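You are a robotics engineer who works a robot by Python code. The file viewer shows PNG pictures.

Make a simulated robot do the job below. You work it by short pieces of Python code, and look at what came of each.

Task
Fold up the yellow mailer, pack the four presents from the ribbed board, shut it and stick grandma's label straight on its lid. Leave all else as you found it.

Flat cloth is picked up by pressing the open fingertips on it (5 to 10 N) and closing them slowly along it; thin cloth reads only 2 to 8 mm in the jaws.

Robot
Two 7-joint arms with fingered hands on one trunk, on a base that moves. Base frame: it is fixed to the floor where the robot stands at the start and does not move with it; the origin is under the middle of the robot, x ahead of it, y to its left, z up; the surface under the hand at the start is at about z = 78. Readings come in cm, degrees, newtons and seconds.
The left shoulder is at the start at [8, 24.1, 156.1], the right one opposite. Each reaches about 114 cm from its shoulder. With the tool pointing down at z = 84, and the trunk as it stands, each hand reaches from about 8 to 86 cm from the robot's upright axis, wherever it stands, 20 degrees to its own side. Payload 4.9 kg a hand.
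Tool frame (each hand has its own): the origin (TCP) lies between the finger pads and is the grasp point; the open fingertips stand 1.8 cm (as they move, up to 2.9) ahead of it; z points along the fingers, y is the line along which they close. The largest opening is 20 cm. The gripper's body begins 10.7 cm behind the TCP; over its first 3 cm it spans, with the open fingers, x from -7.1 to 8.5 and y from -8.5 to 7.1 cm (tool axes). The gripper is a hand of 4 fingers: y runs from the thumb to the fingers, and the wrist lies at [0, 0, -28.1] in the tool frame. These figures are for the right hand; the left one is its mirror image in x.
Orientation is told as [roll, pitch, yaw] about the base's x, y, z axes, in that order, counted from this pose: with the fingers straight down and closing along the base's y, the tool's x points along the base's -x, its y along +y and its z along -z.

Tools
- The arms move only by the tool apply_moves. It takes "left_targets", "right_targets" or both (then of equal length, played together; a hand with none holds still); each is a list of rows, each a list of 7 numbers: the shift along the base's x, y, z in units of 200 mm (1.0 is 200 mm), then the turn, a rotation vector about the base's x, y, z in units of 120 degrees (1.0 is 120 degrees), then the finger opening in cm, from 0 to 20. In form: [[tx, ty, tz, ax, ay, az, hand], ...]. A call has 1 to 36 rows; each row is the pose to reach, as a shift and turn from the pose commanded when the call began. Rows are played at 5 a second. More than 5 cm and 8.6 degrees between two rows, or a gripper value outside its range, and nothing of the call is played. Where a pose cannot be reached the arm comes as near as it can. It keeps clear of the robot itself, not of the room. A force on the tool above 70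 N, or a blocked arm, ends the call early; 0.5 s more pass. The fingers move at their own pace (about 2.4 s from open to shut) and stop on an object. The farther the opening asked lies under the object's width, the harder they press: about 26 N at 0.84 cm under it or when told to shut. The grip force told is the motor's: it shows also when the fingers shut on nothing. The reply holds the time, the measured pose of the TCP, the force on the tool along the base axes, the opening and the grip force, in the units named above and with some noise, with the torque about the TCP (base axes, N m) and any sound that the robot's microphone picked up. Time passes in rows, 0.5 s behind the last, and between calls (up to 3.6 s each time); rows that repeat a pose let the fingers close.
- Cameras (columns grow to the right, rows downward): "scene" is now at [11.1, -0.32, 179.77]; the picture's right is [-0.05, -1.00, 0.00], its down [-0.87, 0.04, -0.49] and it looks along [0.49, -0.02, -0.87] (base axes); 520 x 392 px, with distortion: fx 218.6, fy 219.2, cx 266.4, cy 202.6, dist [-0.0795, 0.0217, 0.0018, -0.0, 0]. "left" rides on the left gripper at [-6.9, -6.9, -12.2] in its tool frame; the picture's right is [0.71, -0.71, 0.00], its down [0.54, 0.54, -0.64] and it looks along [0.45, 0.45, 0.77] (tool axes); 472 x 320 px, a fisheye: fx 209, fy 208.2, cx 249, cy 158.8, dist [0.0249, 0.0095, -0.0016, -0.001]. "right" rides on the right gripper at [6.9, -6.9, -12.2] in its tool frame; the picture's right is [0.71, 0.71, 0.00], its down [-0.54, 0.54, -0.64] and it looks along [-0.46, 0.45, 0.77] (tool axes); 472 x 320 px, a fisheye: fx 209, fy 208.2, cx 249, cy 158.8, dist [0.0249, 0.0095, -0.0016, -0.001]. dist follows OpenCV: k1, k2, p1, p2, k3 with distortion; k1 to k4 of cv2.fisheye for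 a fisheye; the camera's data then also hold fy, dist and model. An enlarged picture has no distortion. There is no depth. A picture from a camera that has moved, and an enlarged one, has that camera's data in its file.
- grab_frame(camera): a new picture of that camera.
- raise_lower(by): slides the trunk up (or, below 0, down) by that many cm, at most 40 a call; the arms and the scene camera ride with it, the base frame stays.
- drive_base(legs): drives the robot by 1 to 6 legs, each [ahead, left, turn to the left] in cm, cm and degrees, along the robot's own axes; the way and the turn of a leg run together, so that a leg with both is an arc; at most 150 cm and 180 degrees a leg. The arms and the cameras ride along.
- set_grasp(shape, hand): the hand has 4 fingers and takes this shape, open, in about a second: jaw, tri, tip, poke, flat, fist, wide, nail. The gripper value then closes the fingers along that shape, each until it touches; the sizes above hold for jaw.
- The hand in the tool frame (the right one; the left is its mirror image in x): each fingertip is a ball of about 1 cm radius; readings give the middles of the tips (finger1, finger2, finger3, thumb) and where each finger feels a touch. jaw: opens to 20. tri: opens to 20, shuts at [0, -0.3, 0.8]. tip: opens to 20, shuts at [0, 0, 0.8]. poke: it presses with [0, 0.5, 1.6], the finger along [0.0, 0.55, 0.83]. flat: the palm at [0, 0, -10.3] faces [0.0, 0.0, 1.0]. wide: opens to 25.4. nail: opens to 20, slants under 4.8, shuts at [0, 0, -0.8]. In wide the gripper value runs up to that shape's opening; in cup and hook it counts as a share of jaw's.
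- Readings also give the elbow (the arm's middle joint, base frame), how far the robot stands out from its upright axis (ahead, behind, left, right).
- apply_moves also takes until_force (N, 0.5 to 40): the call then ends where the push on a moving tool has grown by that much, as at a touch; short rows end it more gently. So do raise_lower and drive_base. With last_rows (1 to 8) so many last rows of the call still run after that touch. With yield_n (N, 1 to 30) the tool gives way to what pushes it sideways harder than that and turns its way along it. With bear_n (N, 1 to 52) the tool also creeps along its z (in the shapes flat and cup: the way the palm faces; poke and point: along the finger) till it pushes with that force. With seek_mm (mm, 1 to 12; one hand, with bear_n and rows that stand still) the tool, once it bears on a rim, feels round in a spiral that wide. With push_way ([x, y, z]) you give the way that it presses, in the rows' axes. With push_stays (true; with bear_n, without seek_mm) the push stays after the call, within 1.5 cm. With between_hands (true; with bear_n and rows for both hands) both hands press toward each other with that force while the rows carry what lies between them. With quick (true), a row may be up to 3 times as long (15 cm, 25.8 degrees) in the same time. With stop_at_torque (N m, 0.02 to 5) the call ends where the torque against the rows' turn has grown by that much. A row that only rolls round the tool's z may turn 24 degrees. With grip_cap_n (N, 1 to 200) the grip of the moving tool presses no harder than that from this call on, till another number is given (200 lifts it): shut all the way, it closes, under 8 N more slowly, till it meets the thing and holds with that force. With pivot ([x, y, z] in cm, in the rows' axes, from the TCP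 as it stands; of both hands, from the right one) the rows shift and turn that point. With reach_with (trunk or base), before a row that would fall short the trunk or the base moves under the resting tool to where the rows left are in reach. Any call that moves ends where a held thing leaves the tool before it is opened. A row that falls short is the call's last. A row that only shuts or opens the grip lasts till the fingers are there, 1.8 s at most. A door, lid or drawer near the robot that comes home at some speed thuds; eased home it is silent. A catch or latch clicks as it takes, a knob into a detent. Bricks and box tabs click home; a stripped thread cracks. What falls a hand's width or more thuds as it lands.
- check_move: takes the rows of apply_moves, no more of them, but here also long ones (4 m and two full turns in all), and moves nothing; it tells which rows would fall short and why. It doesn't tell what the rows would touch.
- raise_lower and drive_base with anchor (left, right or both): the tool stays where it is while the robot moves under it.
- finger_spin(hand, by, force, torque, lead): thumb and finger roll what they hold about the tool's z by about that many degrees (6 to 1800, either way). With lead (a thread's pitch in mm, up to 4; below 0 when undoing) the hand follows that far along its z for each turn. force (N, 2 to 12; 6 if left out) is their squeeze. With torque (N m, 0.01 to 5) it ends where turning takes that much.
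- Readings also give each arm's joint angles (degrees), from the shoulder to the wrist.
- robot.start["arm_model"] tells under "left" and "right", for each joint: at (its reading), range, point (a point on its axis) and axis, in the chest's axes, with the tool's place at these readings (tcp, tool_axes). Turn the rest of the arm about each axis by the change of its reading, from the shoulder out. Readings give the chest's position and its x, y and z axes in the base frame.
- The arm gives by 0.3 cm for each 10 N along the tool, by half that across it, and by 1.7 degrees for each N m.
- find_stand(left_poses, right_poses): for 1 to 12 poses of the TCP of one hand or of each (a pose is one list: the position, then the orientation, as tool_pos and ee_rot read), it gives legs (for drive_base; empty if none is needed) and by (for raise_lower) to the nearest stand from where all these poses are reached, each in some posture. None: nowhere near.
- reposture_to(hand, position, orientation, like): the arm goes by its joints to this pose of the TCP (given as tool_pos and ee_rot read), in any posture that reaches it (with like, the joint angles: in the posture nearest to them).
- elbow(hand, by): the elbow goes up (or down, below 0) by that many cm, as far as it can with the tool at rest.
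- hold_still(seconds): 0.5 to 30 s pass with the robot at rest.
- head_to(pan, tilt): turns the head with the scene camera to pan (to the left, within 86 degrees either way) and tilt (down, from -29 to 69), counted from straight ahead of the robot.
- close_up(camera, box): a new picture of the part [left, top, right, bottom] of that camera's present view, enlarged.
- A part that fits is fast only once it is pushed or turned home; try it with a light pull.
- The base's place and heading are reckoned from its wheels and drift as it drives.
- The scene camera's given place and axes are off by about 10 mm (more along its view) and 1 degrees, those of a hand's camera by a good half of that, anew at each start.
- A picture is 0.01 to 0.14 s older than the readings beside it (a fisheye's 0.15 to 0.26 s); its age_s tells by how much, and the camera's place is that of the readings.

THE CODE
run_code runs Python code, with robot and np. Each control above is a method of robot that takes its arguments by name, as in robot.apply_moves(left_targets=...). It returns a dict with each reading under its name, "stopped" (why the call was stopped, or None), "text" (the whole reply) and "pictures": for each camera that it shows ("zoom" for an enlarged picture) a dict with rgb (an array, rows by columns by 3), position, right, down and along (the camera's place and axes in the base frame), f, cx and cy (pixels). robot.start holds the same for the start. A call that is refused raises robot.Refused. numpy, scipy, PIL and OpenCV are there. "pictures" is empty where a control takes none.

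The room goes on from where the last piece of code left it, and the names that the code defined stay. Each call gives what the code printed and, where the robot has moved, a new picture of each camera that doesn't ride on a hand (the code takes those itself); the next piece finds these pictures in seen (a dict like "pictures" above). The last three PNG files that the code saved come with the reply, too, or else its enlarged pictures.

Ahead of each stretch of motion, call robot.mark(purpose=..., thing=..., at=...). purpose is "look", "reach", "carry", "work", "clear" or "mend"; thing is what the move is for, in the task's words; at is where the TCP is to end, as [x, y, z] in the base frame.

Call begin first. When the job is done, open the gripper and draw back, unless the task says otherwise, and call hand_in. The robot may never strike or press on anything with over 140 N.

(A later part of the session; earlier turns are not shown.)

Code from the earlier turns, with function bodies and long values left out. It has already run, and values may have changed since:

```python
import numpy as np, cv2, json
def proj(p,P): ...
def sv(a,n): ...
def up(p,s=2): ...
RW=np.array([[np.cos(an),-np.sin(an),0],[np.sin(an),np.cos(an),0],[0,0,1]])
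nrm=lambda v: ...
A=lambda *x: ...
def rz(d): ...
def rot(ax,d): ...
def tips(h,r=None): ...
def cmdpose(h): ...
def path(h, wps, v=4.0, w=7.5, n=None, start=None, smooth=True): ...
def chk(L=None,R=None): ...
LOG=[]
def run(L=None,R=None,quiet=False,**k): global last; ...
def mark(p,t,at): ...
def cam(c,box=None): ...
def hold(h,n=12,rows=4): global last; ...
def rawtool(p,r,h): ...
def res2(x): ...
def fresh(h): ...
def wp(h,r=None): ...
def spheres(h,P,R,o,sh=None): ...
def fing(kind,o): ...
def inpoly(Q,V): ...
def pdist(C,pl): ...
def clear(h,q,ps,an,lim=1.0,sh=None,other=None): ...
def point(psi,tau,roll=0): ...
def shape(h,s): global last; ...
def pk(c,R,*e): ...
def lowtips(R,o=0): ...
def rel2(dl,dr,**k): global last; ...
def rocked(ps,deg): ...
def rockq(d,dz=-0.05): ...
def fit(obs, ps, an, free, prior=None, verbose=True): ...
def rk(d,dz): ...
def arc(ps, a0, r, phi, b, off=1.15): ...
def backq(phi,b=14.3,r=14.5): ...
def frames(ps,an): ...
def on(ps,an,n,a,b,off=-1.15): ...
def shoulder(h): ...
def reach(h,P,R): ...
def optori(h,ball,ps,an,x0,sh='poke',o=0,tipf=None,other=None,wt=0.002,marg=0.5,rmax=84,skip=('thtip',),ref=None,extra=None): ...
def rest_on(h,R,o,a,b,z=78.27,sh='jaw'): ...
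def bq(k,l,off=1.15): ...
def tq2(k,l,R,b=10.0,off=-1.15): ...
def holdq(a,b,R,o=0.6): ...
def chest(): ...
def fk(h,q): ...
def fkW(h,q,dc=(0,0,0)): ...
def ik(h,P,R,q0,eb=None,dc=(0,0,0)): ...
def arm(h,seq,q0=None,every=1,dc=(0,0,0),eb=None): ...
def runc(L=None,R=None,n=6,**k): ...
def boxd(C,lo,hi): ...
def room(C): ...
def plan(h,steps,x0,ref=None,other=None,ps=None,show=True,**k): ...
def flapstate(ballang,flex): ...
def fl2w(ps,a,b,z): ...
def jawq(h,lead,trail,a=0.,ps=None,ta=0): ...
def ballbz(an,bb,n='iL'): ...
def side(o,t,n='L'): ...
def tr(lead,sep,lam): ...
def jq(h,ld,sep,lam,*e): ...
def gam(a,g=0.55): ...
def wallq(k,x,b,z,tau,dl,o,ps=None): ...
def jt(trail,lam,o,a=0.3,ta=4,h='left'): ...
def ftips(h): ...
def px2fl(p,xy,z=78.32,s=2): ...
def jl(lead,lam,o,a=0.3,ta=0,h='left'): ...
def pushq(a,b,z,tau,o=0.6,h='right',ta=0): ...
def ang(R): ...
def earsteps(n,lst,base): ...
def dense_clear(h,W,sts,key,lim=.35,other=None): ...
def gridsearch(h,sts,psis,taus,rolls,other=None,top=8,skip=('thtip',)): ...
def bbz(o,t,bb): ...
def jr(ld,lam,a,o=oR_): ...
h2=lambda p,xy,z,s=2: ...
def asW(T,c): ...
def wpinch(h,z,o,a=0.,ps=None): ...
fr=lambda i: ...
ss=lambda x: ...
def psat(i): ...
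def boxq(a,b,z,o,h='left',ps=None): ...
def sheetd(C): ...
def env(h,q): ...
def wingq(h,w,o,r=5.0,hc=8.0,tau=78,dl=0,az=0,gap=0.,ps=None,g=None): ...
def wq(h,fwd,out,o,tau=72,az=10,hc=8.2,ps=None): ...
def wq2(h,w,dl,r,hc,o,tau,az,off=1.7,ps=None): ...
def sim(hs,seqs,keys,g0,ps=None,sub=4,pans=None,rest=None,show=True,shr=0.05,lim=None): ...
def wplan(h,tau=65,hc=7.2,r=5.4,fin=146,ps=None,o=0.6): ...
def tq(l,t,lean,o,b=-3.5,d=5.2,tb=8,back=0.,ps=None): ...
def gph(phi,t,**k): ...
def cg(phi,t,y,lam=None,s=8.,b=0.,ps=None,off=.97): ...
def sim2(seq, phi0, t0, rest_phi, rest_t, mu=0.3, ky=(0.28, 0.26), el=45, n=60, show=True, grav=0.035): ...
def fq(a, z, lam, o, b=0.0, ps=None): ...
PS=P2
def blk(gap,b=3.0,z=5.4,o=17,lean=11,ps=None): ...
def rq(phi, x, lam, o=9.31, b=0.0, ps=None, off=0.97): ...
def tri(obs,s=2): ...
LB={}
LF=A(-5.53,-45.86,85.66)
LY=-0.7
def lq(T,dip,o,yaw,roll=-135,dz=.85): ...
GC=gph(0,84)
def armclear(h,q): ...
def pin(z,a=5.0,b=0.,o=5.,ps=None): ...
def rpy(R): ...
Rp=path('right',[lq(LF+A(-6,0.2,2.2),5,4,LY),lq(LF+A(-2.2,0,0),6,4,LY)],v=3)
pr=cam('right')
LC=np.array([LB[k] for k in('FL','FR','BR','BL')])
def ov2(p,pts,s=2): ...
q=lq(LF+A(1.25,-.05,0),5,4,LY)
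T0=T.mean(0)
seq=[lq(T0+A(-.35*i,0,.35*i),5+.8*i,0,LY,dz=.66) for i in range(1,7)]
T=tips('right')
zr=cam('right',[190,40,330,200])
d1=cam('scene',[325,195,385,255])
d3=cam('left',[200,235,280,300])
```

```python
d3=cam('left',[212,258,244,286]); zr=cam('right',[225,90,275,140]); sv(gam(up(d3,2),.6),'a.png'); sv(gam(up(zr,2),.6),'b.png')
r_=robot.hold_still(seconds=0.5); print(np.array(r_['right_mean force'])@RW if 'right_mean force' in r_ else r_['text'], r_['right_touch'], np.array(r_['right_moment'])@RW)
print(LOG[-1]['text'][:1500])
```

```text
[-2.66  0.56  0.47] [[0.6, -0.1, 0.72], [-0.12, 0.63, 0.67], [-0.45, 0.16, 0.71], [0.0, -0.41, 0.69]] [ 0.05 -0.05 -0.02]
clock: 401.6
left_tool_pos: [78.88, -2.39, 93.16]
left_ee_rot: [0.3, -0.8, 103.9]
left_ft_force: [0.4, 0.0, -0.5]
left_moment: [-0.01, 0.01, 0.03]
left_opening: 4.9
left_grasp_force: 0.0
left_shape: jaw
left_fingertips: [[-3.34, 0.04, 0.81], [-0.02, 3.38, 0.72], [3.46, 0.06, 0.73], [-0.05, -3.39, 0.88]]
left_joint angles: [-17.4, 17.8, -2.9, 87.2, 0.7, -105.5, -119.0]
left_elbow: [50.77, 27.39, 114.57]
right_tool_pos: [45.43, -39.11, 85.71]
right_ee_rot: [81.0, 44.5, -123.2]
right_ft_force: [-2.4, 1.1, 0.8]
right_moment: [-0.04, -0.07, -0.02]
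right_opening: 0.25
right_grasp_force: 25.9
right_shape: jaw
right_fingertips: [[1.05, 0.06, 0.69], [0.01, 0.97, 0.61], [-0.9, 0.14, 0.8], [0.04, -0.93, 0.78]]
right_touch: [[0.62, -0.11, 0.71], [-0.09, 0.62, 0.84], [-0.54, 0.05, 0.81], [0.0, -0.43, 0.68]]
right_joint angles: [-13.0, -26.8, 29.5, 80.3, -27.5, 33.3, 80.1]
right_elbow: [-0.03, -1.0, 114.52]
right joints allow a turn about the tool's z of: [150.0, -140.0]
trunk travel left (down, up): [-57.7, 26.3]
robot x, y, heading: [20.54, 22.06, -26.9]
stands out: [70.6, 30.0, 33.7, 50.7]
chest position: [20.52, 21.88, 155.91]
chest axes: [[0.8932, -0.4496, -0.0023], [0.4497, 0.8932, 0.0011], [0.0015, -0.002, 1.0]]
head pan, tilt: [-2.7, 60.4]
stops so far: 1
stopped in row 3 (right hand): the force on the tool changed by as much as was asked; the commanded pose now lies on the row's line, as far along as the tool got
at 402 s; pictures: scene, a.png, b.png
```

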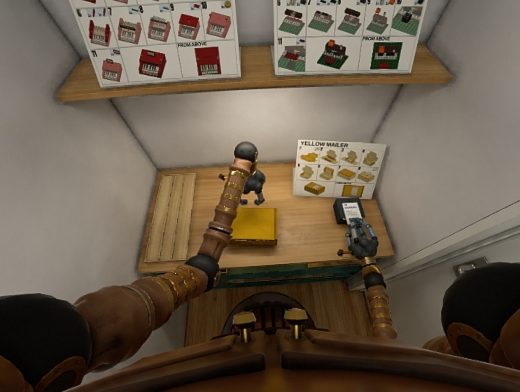

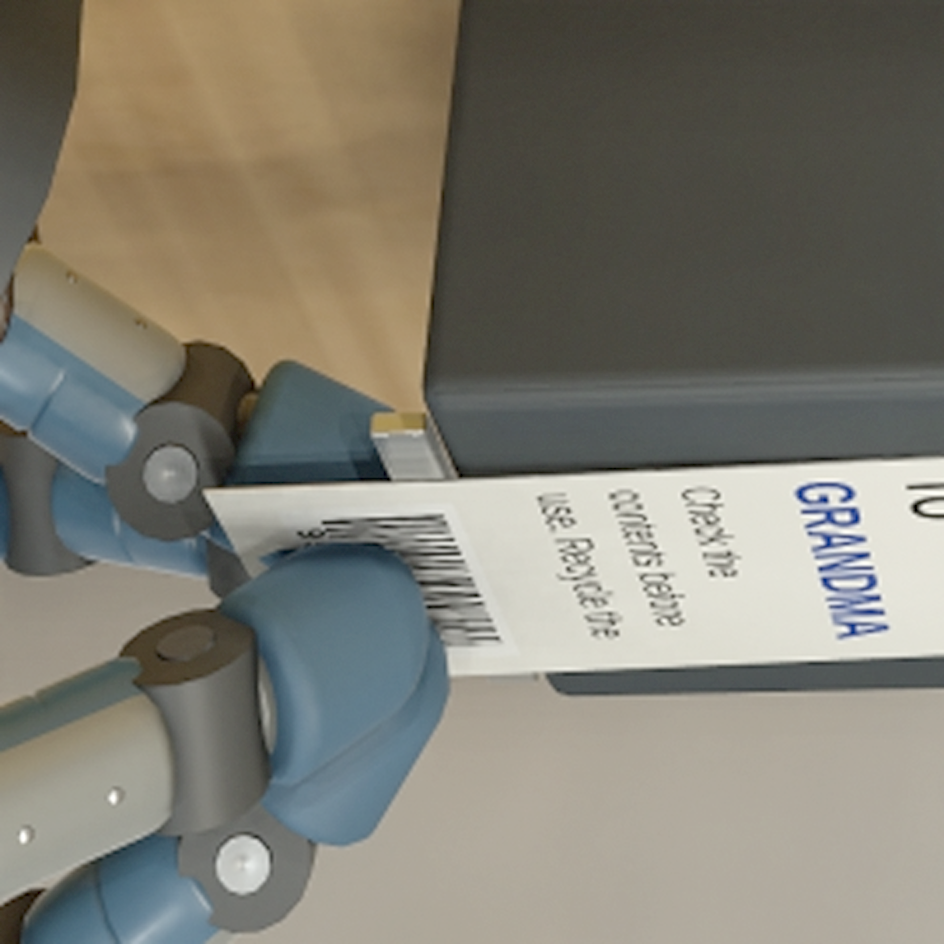

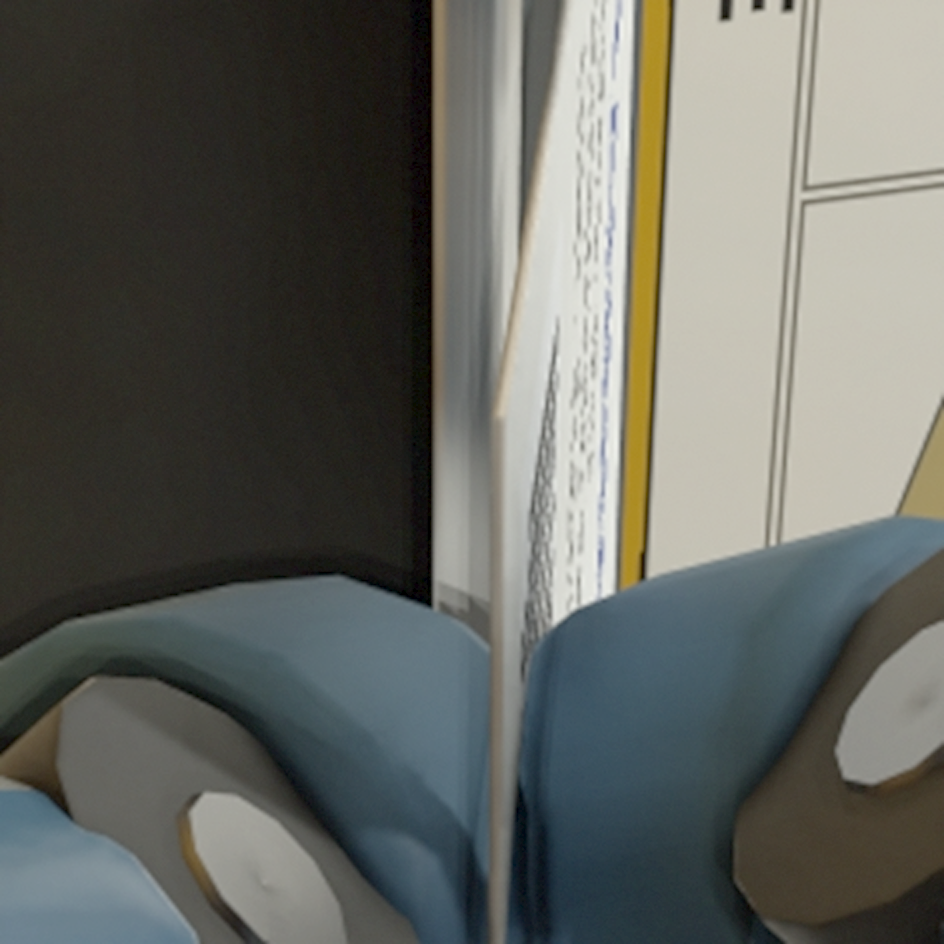

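```python
T0=tips('right').mean(0)
seq=[lq(T0+A(-.4*i,0,.3*i),6.2+.5*i,0,LY,dz=.7) for i in range(1,7)]
run(None,seq,until_force=14)
T=tips('right'); print(T.round(2))
zr=cam('right',[190,40,330,200]); d1=cam('scene',[325,195,385,255]); d3=cam('left',[200,235,280,300]); sv(ov2(zr,T),'a.png'); sv(ov2(d1,np.r_[LC,T]),'b.png'); sv(ov2(d3,np.r_[LC,T]),'c.png')
```

```text
t 403.9 stopped: None {'right_touch': [[0.5, -0.03, 0.7], [-0.06, 0.58, 0.68], [-0.48, 0.15, 0.89], None], "right joints allow a turn about the tool's z of": [150.0, -130.0], 'stops so far': 1}
left [ 8.87  2.15 93.18] z [-0.01  0.01 -1.  ] y [-0.77 -0.64  0.  ] F [-0.4  -0.09 -0.4 ] M [ 0.04 -0.04 -0.03] open 4.9 grip 0.0 q [-17.4, 17.8, -2.9, 87.3, 0.7, -105.6, -119.0] elb [-29.45  16.56 114.57]
right [ -7.14 -45.82  87.65] z [ 0.99 -0.02 -0.16] y [ 0.1  -0.71  0.7 ] F [ 0.26 -0.99 -0.4 ] M [0.01 0.   0.02] open 0.27 grip 25.9 q [-14.0, -32.3, 28.6, 88.1, -27.6, 27.4, 83.0] elb [-66.5  -32.66 116.26]
[[ -6.43 -45.41  88.12]
 [ -6.58 -46.73  88.08]
 [ -6.59 -46.79  86.83]
 [ -6.68 -45.38  86.74]]
at 404 s; pictures: scene, a.png, b.png, c.png
```

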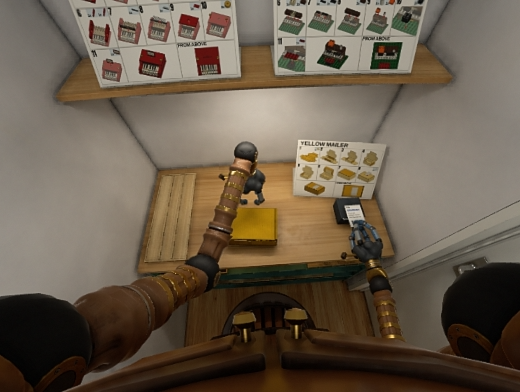

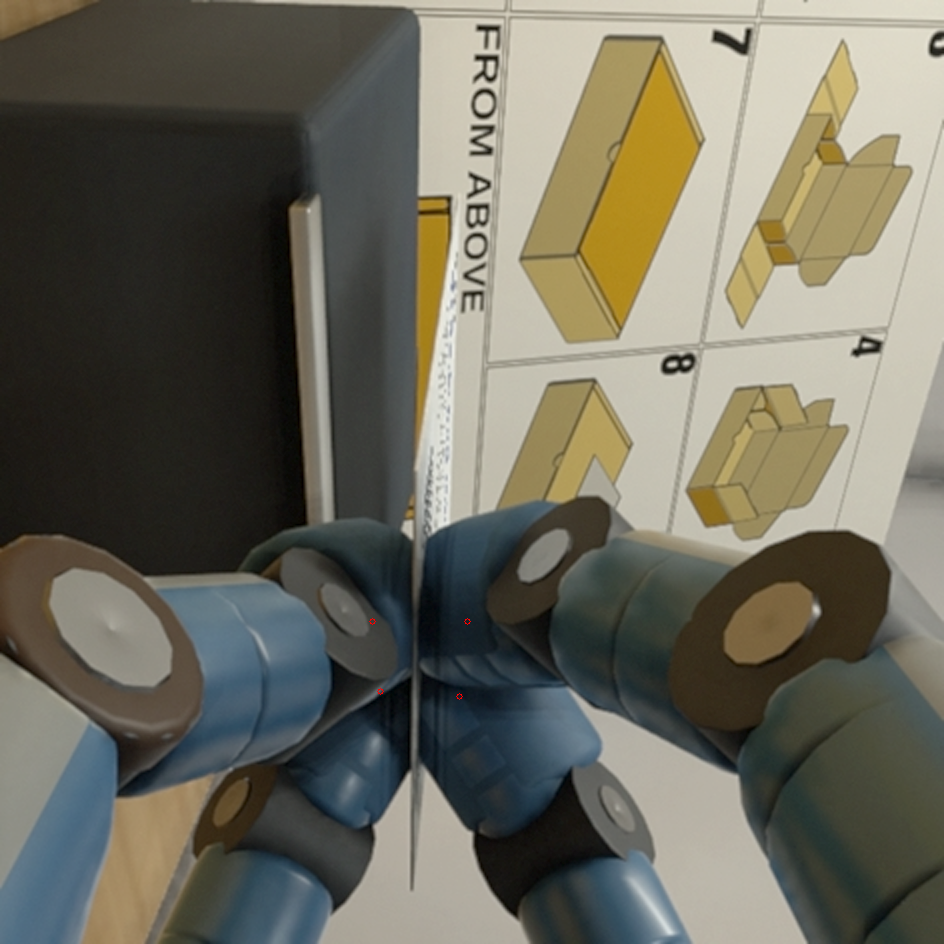

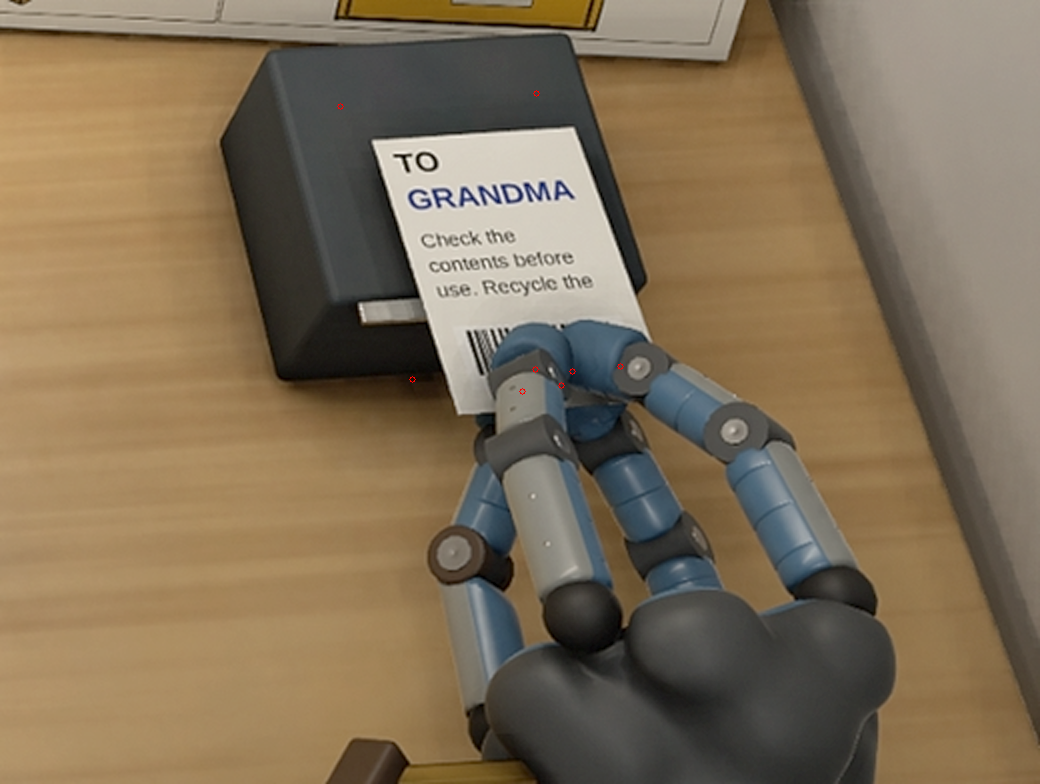

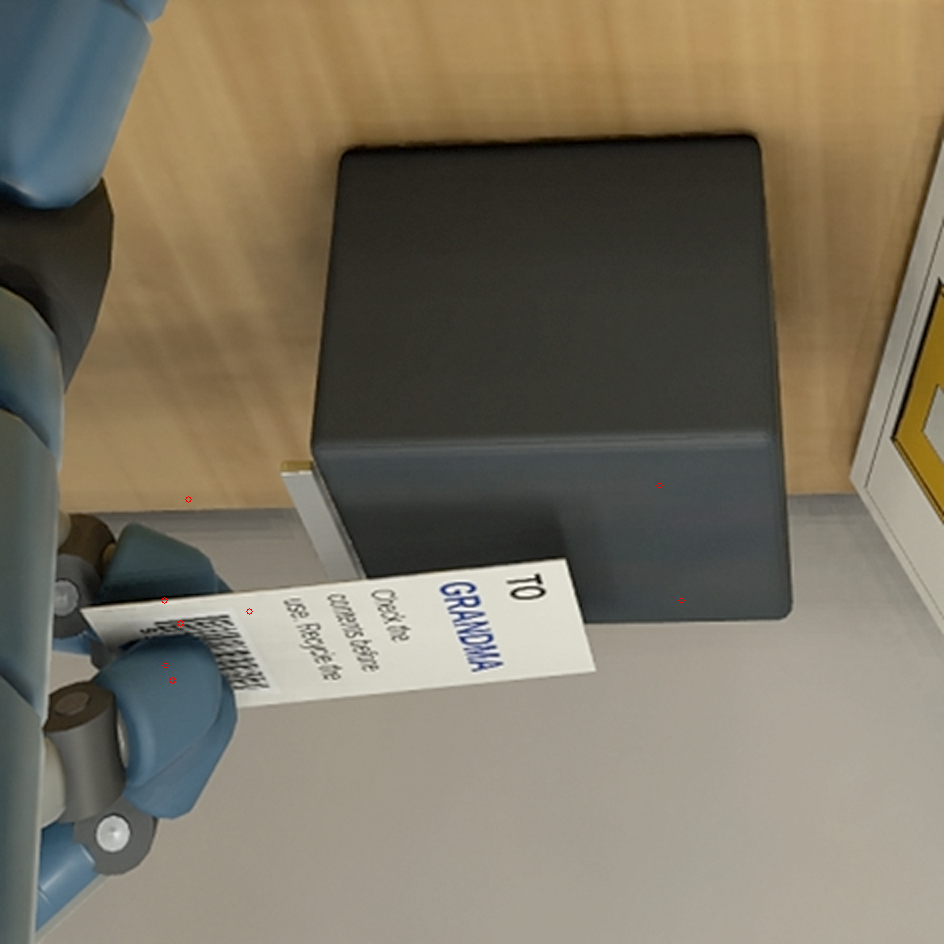

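```python
Lc={k:tri(o)[0] for k,o in dict(BL=[(d1,(372,141)),(d3,(566,559))],BR=[(d1,(574,127)),(d3,(595,671))],FL=[(d1,(457,414)),(d3,(82,608))]).items()}
ex=nrm(Lc['BL']-Lc['FL']); ey=nrm(Lc['BL']-Lc['BR']); ey=nrm(ey-ex*(ex@ey)); RL=np.stack([ex,ey,np.cross(ex,ey)],1); far=(Lc['BL']+Lc['BR'])/2
Pn,Rn=wp('right'); print({k:v.round(2) for k,v in Lc.items()}); print('dip',np.degrees(np.arcsin(-ex[2])).round(1),'yaw',np.degrees(np.arctan2(ex[1],ex[0])).round(1),'roll',np.degrees(np.arcsin(ey[2])).round(1))
farT=Rn.T@(far-Pn); RLT=Rn.T@RL; print(farT.round(2),(RL.T@(far-tips('right').mean(0))).round(2))
def labq(F,dip,yaw,o=0.):
    RLw=rz(yaw)@rot([0,1,0],dip); R=RLw@RLT.T; return (np.asarray(F,float)-R@farT,R,o)
for dip in(14,16,18,20):
    q=labq(fl2w(PS,5.9,0,8.12),dip,PS[3]); print(dip,q[0].round(1),clear('right',(q[0],q[1],1.0),PS,{**GC,'l':GC['l']},lim=.8))
car=[labq(A(0,-43,89.3),1,-1),labq(A(-3,-34,90),0,-2),labq(A(-4,-21,90.5),1,-3),labq(A(-1,-8,91),7,-4.5),labq(fl2w(PS,4.5,-1.5,11.5),14,PS[3]),labq(fl2w(PS,5.9,0,9.8),17,PS[3])]
Rp=path('right',car,v=3.6)
for q in Rp: print(q[0].round(1),clear('right',q,PS,GC,lim=2,other=(*wp('left'),5)),env('right',q))
arm('right',Rp,every=2,eb=-32); print(chk(None,Rp)['text'][:50])
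```

```text
{'BL': array([  3.65, -42.42,  87.05]), 'BR': array([  3.59, -50.06,  87.16]), 'FL': array([ -7.78, -42.35,  87.83])}
dip 3.9 yaw -0.4 roll -0.8
[ 0.94  0.97 10.83] [10.19 -0.1   0.35]
14 [-6.5  3.7 88.7] {'f:f3m': -0.5, 'f:thm': -0.4, 'l:f3m': -0.7, 'l:f3d': -0.6, 'l:f3tip': 0.0, 'l:thm': -0.6, 'l:thd': -0.5, 'l:thtip': 0.1, 't:f3m': -0.7, 't:f3d': -0.3, 't:thm': -0.6, 't:thd': -0.2}
16 [-6.4  3.7 89. ] {'f:f3m': -0.0, 'f:thm': 0.0, 'l:f3m': -0.2, 'l:f3d': -0.2, 'l:f3tip': 0.4, 'l:thm': -0.2, 'l:thd': -0.1, 'l:thtip': 0.4, 't:f3m': -0.2, 't:f3d': 0.0, 't:thm': -0.2, 't:thd': 0.1}
18 [-6.3  3.7 89.4] {'f:f3m': 0.5, 'f:thm': 0.5, 'l:f3m': 0.2, 'l:f3d': 0.3, 'l:f3tip': 0.7, 'l:thm': 0.3, 'l:thd': 0.3, 'l:thtip': 0.8, 't:f3m': 0.2, 't:f3d': 0.4, 't:thm': 0.3, 't:thd': 0.5}
20 [-6.2  3.7 89.8] {'l:f3m': 0.7, 'l:f3d': 0.7, 'l:thm': 0.7, 'l:thd': 0.7, 't:f3m': 0.7, 't:thm': 0.7}
[ -9.9 -44.   88.8] {} (6.1, 'f1tip')
[-11.6 -41.4  89.3] {} (7.8, 'thtip')
[-12.8 -38.2  89.5] {} (9.1, 'f3tip')
[-13.7 -34.8  89.6] {} (10.5, 'f3tip')
[-14.1 -31.4  89.8] {} (12.3, 'f3tip')
[-14.5 -28.   89.9] {} (14.6, 'f3tip')
[-14.8 -24.6  90.1] {} (17.2, 'f3tip')
[-14.9 -21.2  90.3] {} (20.0, 'f3tip')
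[-14.7 -17.9  90.6] {} (22.7, 'f3d')
[-14.1 -14.6  91.1] {} (25.2, 'f3d')
[-13.2 -11.3  91.6] {} (27.8, 'f3d')
[-12.1  -8.   91.9] {} (30.4, 'f3d')
[-11.1  -4.7  92. ] {} (30.2, 'cam')
[-9.9 -1.3 92. ] {} (27.3, 'cam')
[-8.5  1.7 92. ] {} (24.9, 'cam')
[-6.3  3.7 90.9] {'l:f3m': 1.9, 'l:f3d': 2.0, 'l:thm': 2.0, 't:f3m': 1.9, 't:thm': 2.0} (22.8, 'cam')
   right 0 [-12 -35  25  90 -20  29  76] [-69 -32 117] 
   right 2 [-12 -40  16  94   0  29  56] [-72 -32 119] 
   right 4 [-13 -42   7  96  19  31  35] [-73 -32 120] 
   right 6 [-14 -42  -2  97  35  34  16] [-73 -32 120] 
   right 8 [-16 -40 -10  98  50  38  -1] [-72 -32 119] 
   right 10 [-20 -35 -18 100  68  43 -20] [-69 -32 117] 
   right 12 [-27 -27 -22  98  85  53 -34] [-63 -32 114] 
   right 14 [-55 -15 -10  96 104  68 -42] [-52 -32 112] 
   right 15 [-94 -13  22  94 116  75 -41] [-45 -32 111] 
every row is in reach
right fingertips at the last
at 404 s; pictures: scene
```

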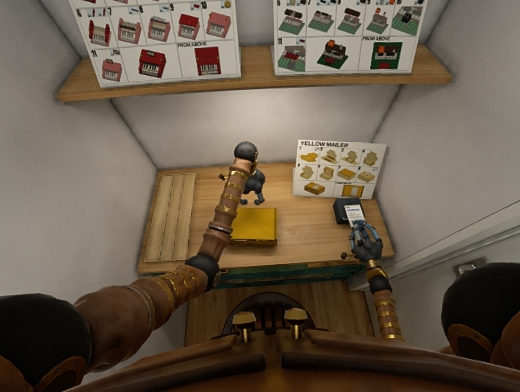

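```python
car[-2]=labq(fl2w(PS,4.5,-1.5,11.0),15,PS[3]); car[-1]=labq(fl2w(PS,5.9,0,9.3),20,PS[3])
Rp=path('right',car,v=3.6)
mark('carry',"grandma's label",labq(fl2w(PS,5.9,0,8.12),20,PS[3])[0]); runc(None,Rp,n=6)
sb=cam('scene',[215,190,295,260]); pl=cam('left'); zl=cam('left',[90,70,250,230])
sv(up(sb,2),'a.png'); sv(up(zl,2),'b.png')
```

```text
t 412.0 stopped: None {'right_touch': [[0.49, 0.09, 0.71], [0.01, 0.61, 0.71], [-0.41, 0.1, 0.85], None], "right joints allow a turn about the tool's z of": [80.0, -120.0], 'stops so far': 1}
left [ 8.83  2.29 93.18] z [-0.01  0.01 -1.  ] y [-0.77 -0.64  0.01] F [ 0.08 -0.85 -0.6 ] M [-0.02 -0.05  0.  ] open 4.9 grip 0.1 q [-17.4, 17.7, -2.9, 87.5, 0.7, -105.7, -118.9] elb [-29.26  16.81 114.55]
right [-6.15  3.92 91.41] z [ 0.9  -0.09 -0.43] y [ 0.23 -0.74  0.63] F [-0.14 -0.62  0.9 ] M [ 0.   -0.01  0.01] open 0.25 grip 26.0 q [-8.0, -18.2, -40.9, 96.9, 104.4, 54.4, -54.5] elb [-57.72 -24.7  112.6 ]
at 412 s; pictures: scene, a.png, b.png
```

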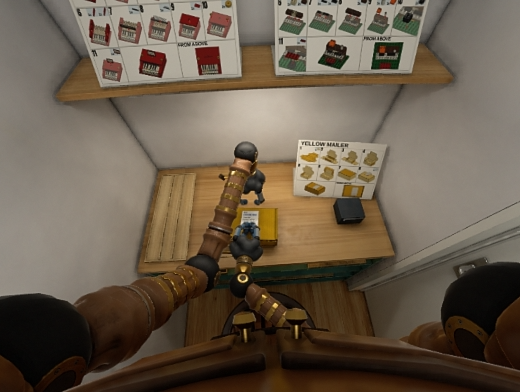

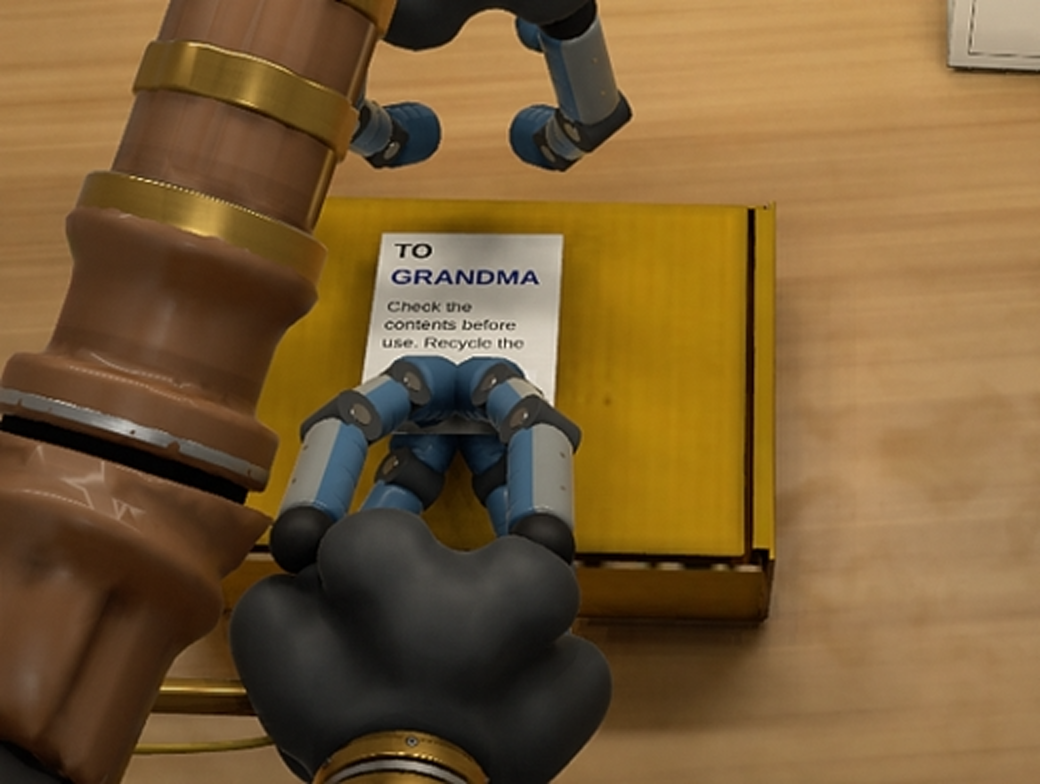

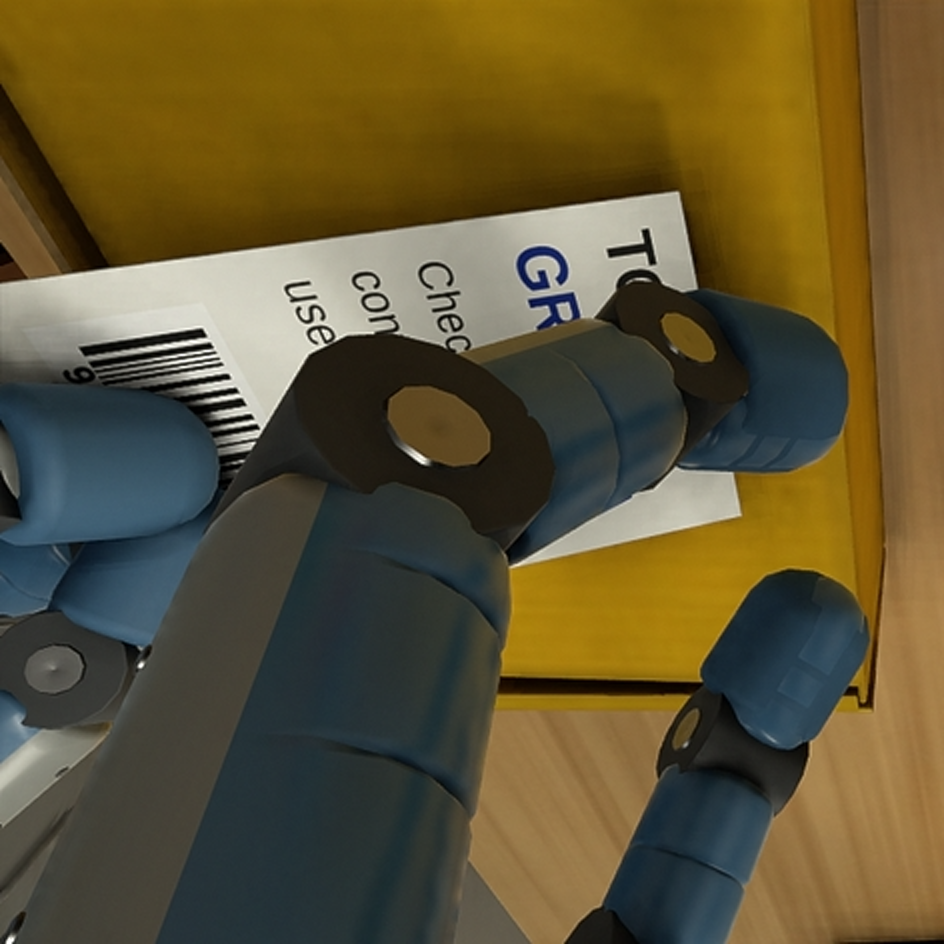

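```python
BLp,e1=tri([(sb,(382,234)),(zl,(679,192))]); BRp,e2=tri([(sb,(563,235)),(zl,(741,516))]); print(BLp.round(2),BRp.round(2),e1,e2)
zlid=86.36
b1,b2,f1,f2,f0=[h2(sb,xy,zlid) for xy in[(330,199),(747,207),(600,553),(744,556),(255,545)]]
ang=lambda v:np.degrees(np.arctan2(-v[0],v[1]))
print('yaw back',ang(b1-b2).round(2),'front',ang(f0-f2).round(2),'side',np.degrees(np.arctan2((b2-f2)[1],(b2-f2)[0])).round(2),'label',ang(BLp-BRp).round(2))
fl=lambda P:(P-PS[:3])@rz(PS[3])
print([fl(x).round(2) for x in(b1,b2,f0,f2)],fl(BLp).round(2),fl(BRp).round(2))
c_,e=tri([(sb,(747,208)),(zl,(856,688))]); print(fl(c_).round(2),e)
Pn,Rn=wp('right'); print('predicted far',fl(Pn+Rn@farT).round(2), ftips('right').round(2))
```

```text
[ 4.31  6.72 87.61] [ 3.67 -0.88 87.6 ] [0.04, 0.04] [0.01, 0.01]
yaw back -5.56 front -5.6 side -5.7 label -4.83
[array([7.96, 6.69, 8.11]), array([  7.84, -11.34,   8.11]), array([-7.76,  8.41,  8.11]), array([ -7.9 , -11.2 ,   8.11])] [5.68 4.11 9.36] [ 5.73 -3.52  9.35]
[  7.83 -11.32   7.9 ] [0.07, 0.07]
predicted far [ 5.84 -0.05  9.45] [[-3.53  0.69 13.26]
 [-3.52 -0.69 13.27]
 [-4.03 -0.67 12.05]
 [-4.15  0.74 12.01]]
at 412 s; pictures: none, as the robot has not moved
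```

```python
Fn=(BLp+BRp)/2; Ft=fl2w(PS,5.72,0,8.02); dR=rz(-0.75)
Pc,Rc=cmdpose('right')
def rstep(f): 
    R_=rz(-0.75*min(1,f*2)); Fi=Fn+(Ft-Fn)*A(min(1,f*2),min(1,f*2),f); return (Fi+R_@(Pc-Fn),R_@Rc,0.)
Rp=[rstep(f) for f in(.3,.6,.85,1,1)]
Lp=path('left',[pin(12.5,5.6),pin(10.3,4.8)],n=5)
print(clear('left',pin(9.3,4.8),PS,GC,lim=.3,other=Rp[-1]))
mark('carry',"grandma's label",Rp[-1][0]); run(Lp,Rp)
mark('work',"grandma's label",pin(9.3,4.8)[0])
run([pin(z,4.8) for z in(9.9,9.6,9.3,9.0)],None,until_force=3); print(ftips('left').round(2),ftips('right').round(2))
sb=cam('scene',[215,190,295,260]); zl=cam('left',[90,70,250,230]); zr=cam('right',[170,30,330,190])
sv(up(sb,2),'a.png'); sv(up(zl,2),'b.png'); sv(gam(up(zr,2),.7),'c.png')
```

```text
{'l:f1tip': 0.2, 'l:f2tip': 0.2}
t 414.0 stopped: None {'right_touch': [[0.51, 0.15, 0.68], [-0.03, 0.59, 0.76], [-0.44, 0.13, 0.6], None], "left joints allow a turn about the tool's z of": [60.0, -300.0], "right joints allow a turn about the tool's z of": [100.0, -120.0], 'stops so far': 1}
left [ 5.75  2.81 89.25] z [-0.    0.01 -1.  ] y [-0.77 -0.64 -0.  ] F [-0.94 -0.13 -0.7 ] M [ 0.01  0.03 -0.04] open 4.9 grip 0.1 q [-17.6, 13.0, -3.5, 88.6, 0.5, -101.7, -118.3] elb [-32.66  17.97 113.31]
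right [-6.02  3.6  89.78] z [ 0.9  -0.1  -0.42] y [ 0.22 -0.74  0.63] F [ 0.09  0.49 -0.5 ] M [-0.02 -0.05  0.01] open 0.24 grip 26.0 q [-7.7, -17.4, -41.2, 94.0, 102.8, 54.6, -51.1] elb [-57.34 -24.35 112.18]
t 415.5 stopped: None {'left_touch': [[-3.2, 0.68, 1.91], [-0.6, 3.15, 1.85], None, None], 'right_touch': [[0.52, 0.08, 0.71], [0.01, 0.51, 0.63], [-0.46, 0.05, 0.63], None], "left joints allow a turn about the tool's z of": [60.0, -300.0], 'stops so far': 1}
left [ 5.73  2.31 88.34] z [ 0.  0. -1.] y [-0.77 -0.64 -0.  ] F [0.54 0.04 1.9 ] M [-0.04  0.05  0.01] open 4.95 grip 0.0 q [-17.7, 12.8, -3.8, 87.5, 0.5, -100.1, -118.3] elb [-33.04  17.89 113.04]
right [-6.03  3.6  89.76] z [ 0.9  -0.1  -0.42] y [ 0.22 -0.74  0.63] F [ 0.36 -0.27 -0.3 ] M [-0.02  0.04 -0.01] open 0.28 grip 26.4 q [-7.7, -17.4, -41.2, 94.0, 102.8, 54.6, -51.1] elb [-57.34 -24.35 112.18]
[[ 4.92  2.14  9.27]
 [ 4.88 -2.57  9.36]
 [ 9.69 -2.7   9.35]
 [ 9.79  2.25  9.34]] [[-3.36  0.36 11.74]
 [-3.36 -0.99 11.89]
 [-3.88 -1.   10.52]
 [-3.99  0.41 10.49]]
at 416 s; pictures: scene, a.png, b.png, c.png
```

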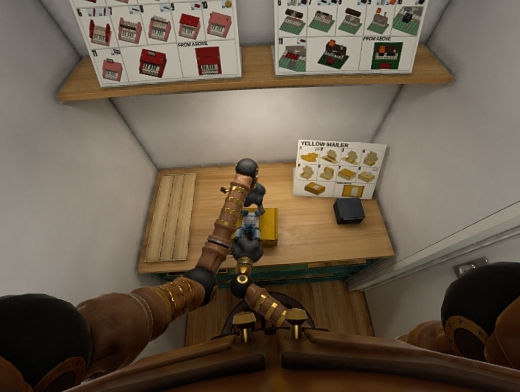

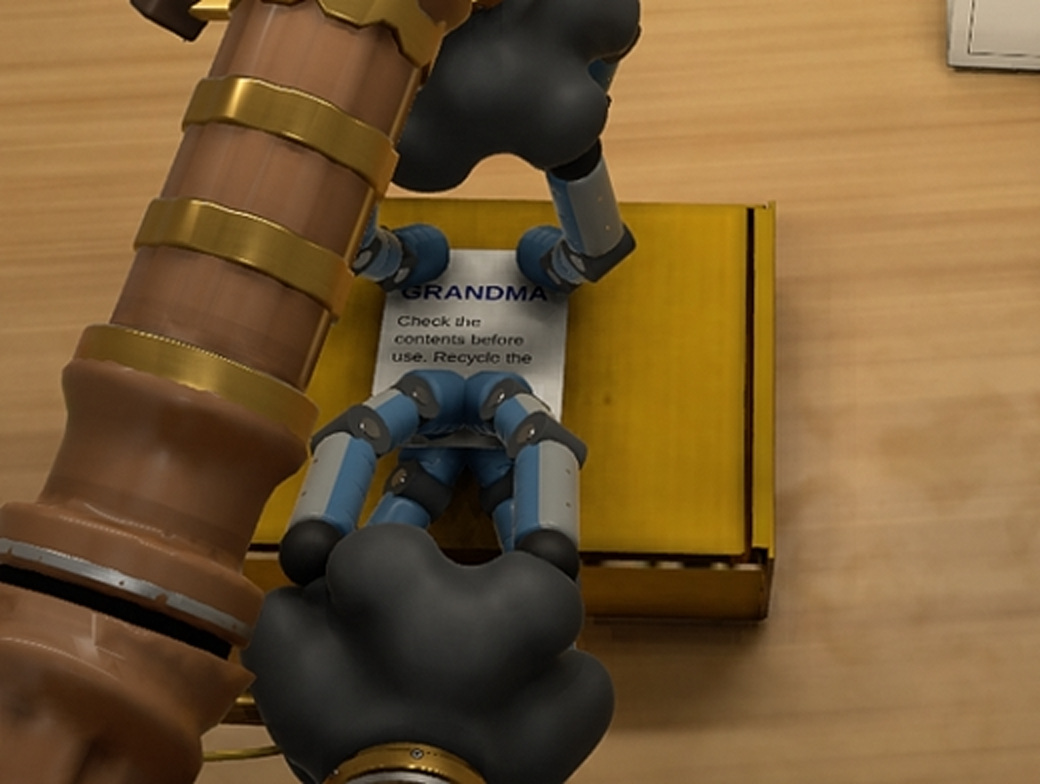

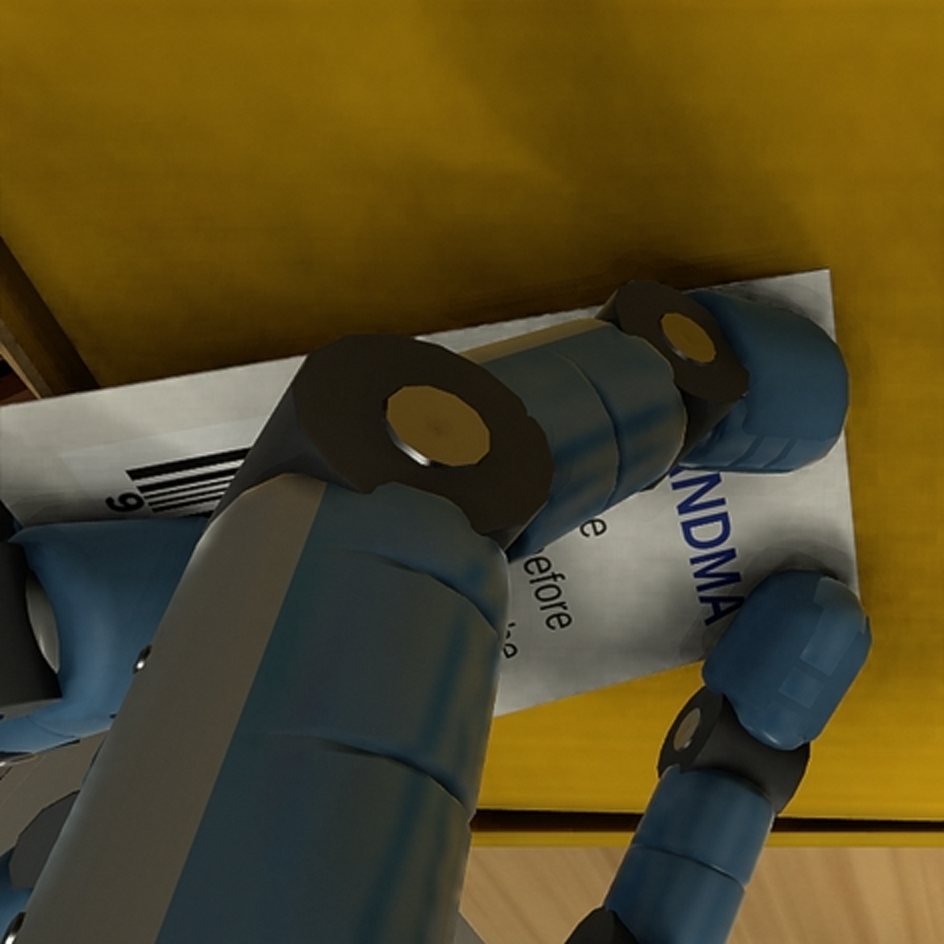

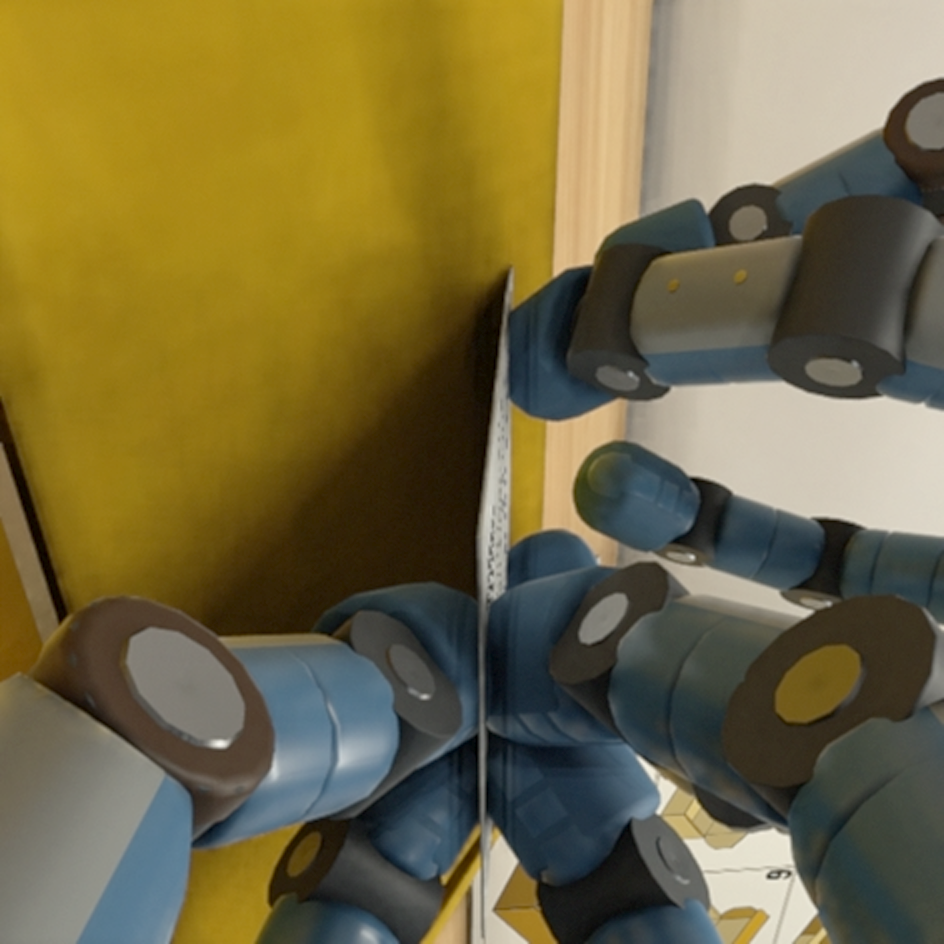

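```python
print(fl(h2(zl,(829,270),86.3)).round(2))
hold('left',3.5,rows=2)
Pc,Rc=cmdpose('right'); bk=rz(PS[3])@A(-1,0,0)
seq=[(Pc+A(0,0,.3),Rc,2.3),(Pc+A(0,0,.3),Rc,2.3)]+[(Pc+bk*d+A(0,0,dz),Rc,2.3) for d,dz in((.6,.25),(1.2,.15),(1.8,.05),(2.4,0),(3.2,0),(4.2,.2),(5.5,.8))]
mark('clear',"grandma's label",seq[-1][0]); run(None,seq)
sb=cam('scene',[215,190,295,260]); zl=cam('left',[90,70,250,230]); zr=cam('right',[170,30,330,190])
sv(up(sb,2),'a.png'); sv(up(zl,2),'b.png'); sv(gam(up(zr,2),.7),'c.png'); print(ftips('left').round(2))
```

```text
[5.7  3.95 8.05]
t 416.4 stopped: None {'left_mean force': [0.31, -0.4, 4.32], 'left_still pressing with': 3.5, 'left_touch': [[-3.14, 0.61, 1.85], [-0.62, 3.21, 1.83], None, None], 'right_mean force': [-0.21, -0.3, -0.67], 'right_touch': [[0.43, 0.08, 0.71], [0.07, 0.57, 0.68], [-0.39, 0.14, 0.73], None], "left joints allow a turn about the tool's z of": [60.0, -300.0], 'stops so far': 1}
left [ 5.75  2.34 88.32] z [-0.  0. -1.] y [-0.77 -0.64  0.  ] F [0.09 0.27 5.1 ] M [-0.05  0.12  0.01] open 4.88 grip 0.1 q [-17.6, 13.0, -3.7, 87.2, 0.7, -100.3, -118.3] elb [-32.88  17.83 113.27]
right [-6.04  3.6  89.76] z [ 0.9  -0.1  -0.42] y [ 0.22 -0.74  0.63] F [-0.76 -0.04 -0.3 ] M [-0.03  0.01 -0.03] open 0.28 grip 26.1 q [-7.7, -17.4, -41.2, 94.0, 102.9, 54.6, -51.1] elb [-57.34 -24.35 112.18]
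t 418.7 stopped: None {'left_still pressing with': 3.5, 'left_touch': [[-3.27, -0.55, 2.08], [0.55, 3.33, 1.95], None, None], "right joints allow a turn about the tool's z of": [30.0, -120.0], 'stops so far': 1}
left [ 5.58  2.37 88.  ] z [ 0.  0. -1.] y [-0.77 -0.64 -0.  ] F [-1.08 -0.75  3.9 ] M [-0.05  0.05  0.02] open 4.88 grip 0.1 q [-17.7, 12.8, -3.8, 87.0, 0.6, -99.8, -118.2] elb [-32.81  17.91 113.17]
right [-11.46   4.11  90.42] z [ 0.9  -0.1  -0.42] y [ 0.22 -0.74  0.63] F [-0.52  1.3   0.2 ] M [ 0.    0.   -0.03] open 2.21 grip 0.0 q [-11.2, -21.7, -41.5, 96.8, 99.3, 57.7, -48.8] elb [-60.51 -25.73 113.38]
[[ 4.83  2.25  8.9 ]
 [ 4.79 -2.63  8.92]
 [ 9.68 -2.68  9.01]
 [ 9.78  2.27  8.99]]
at 419 s; pictures: scene, a.png, b.png, c.png
```

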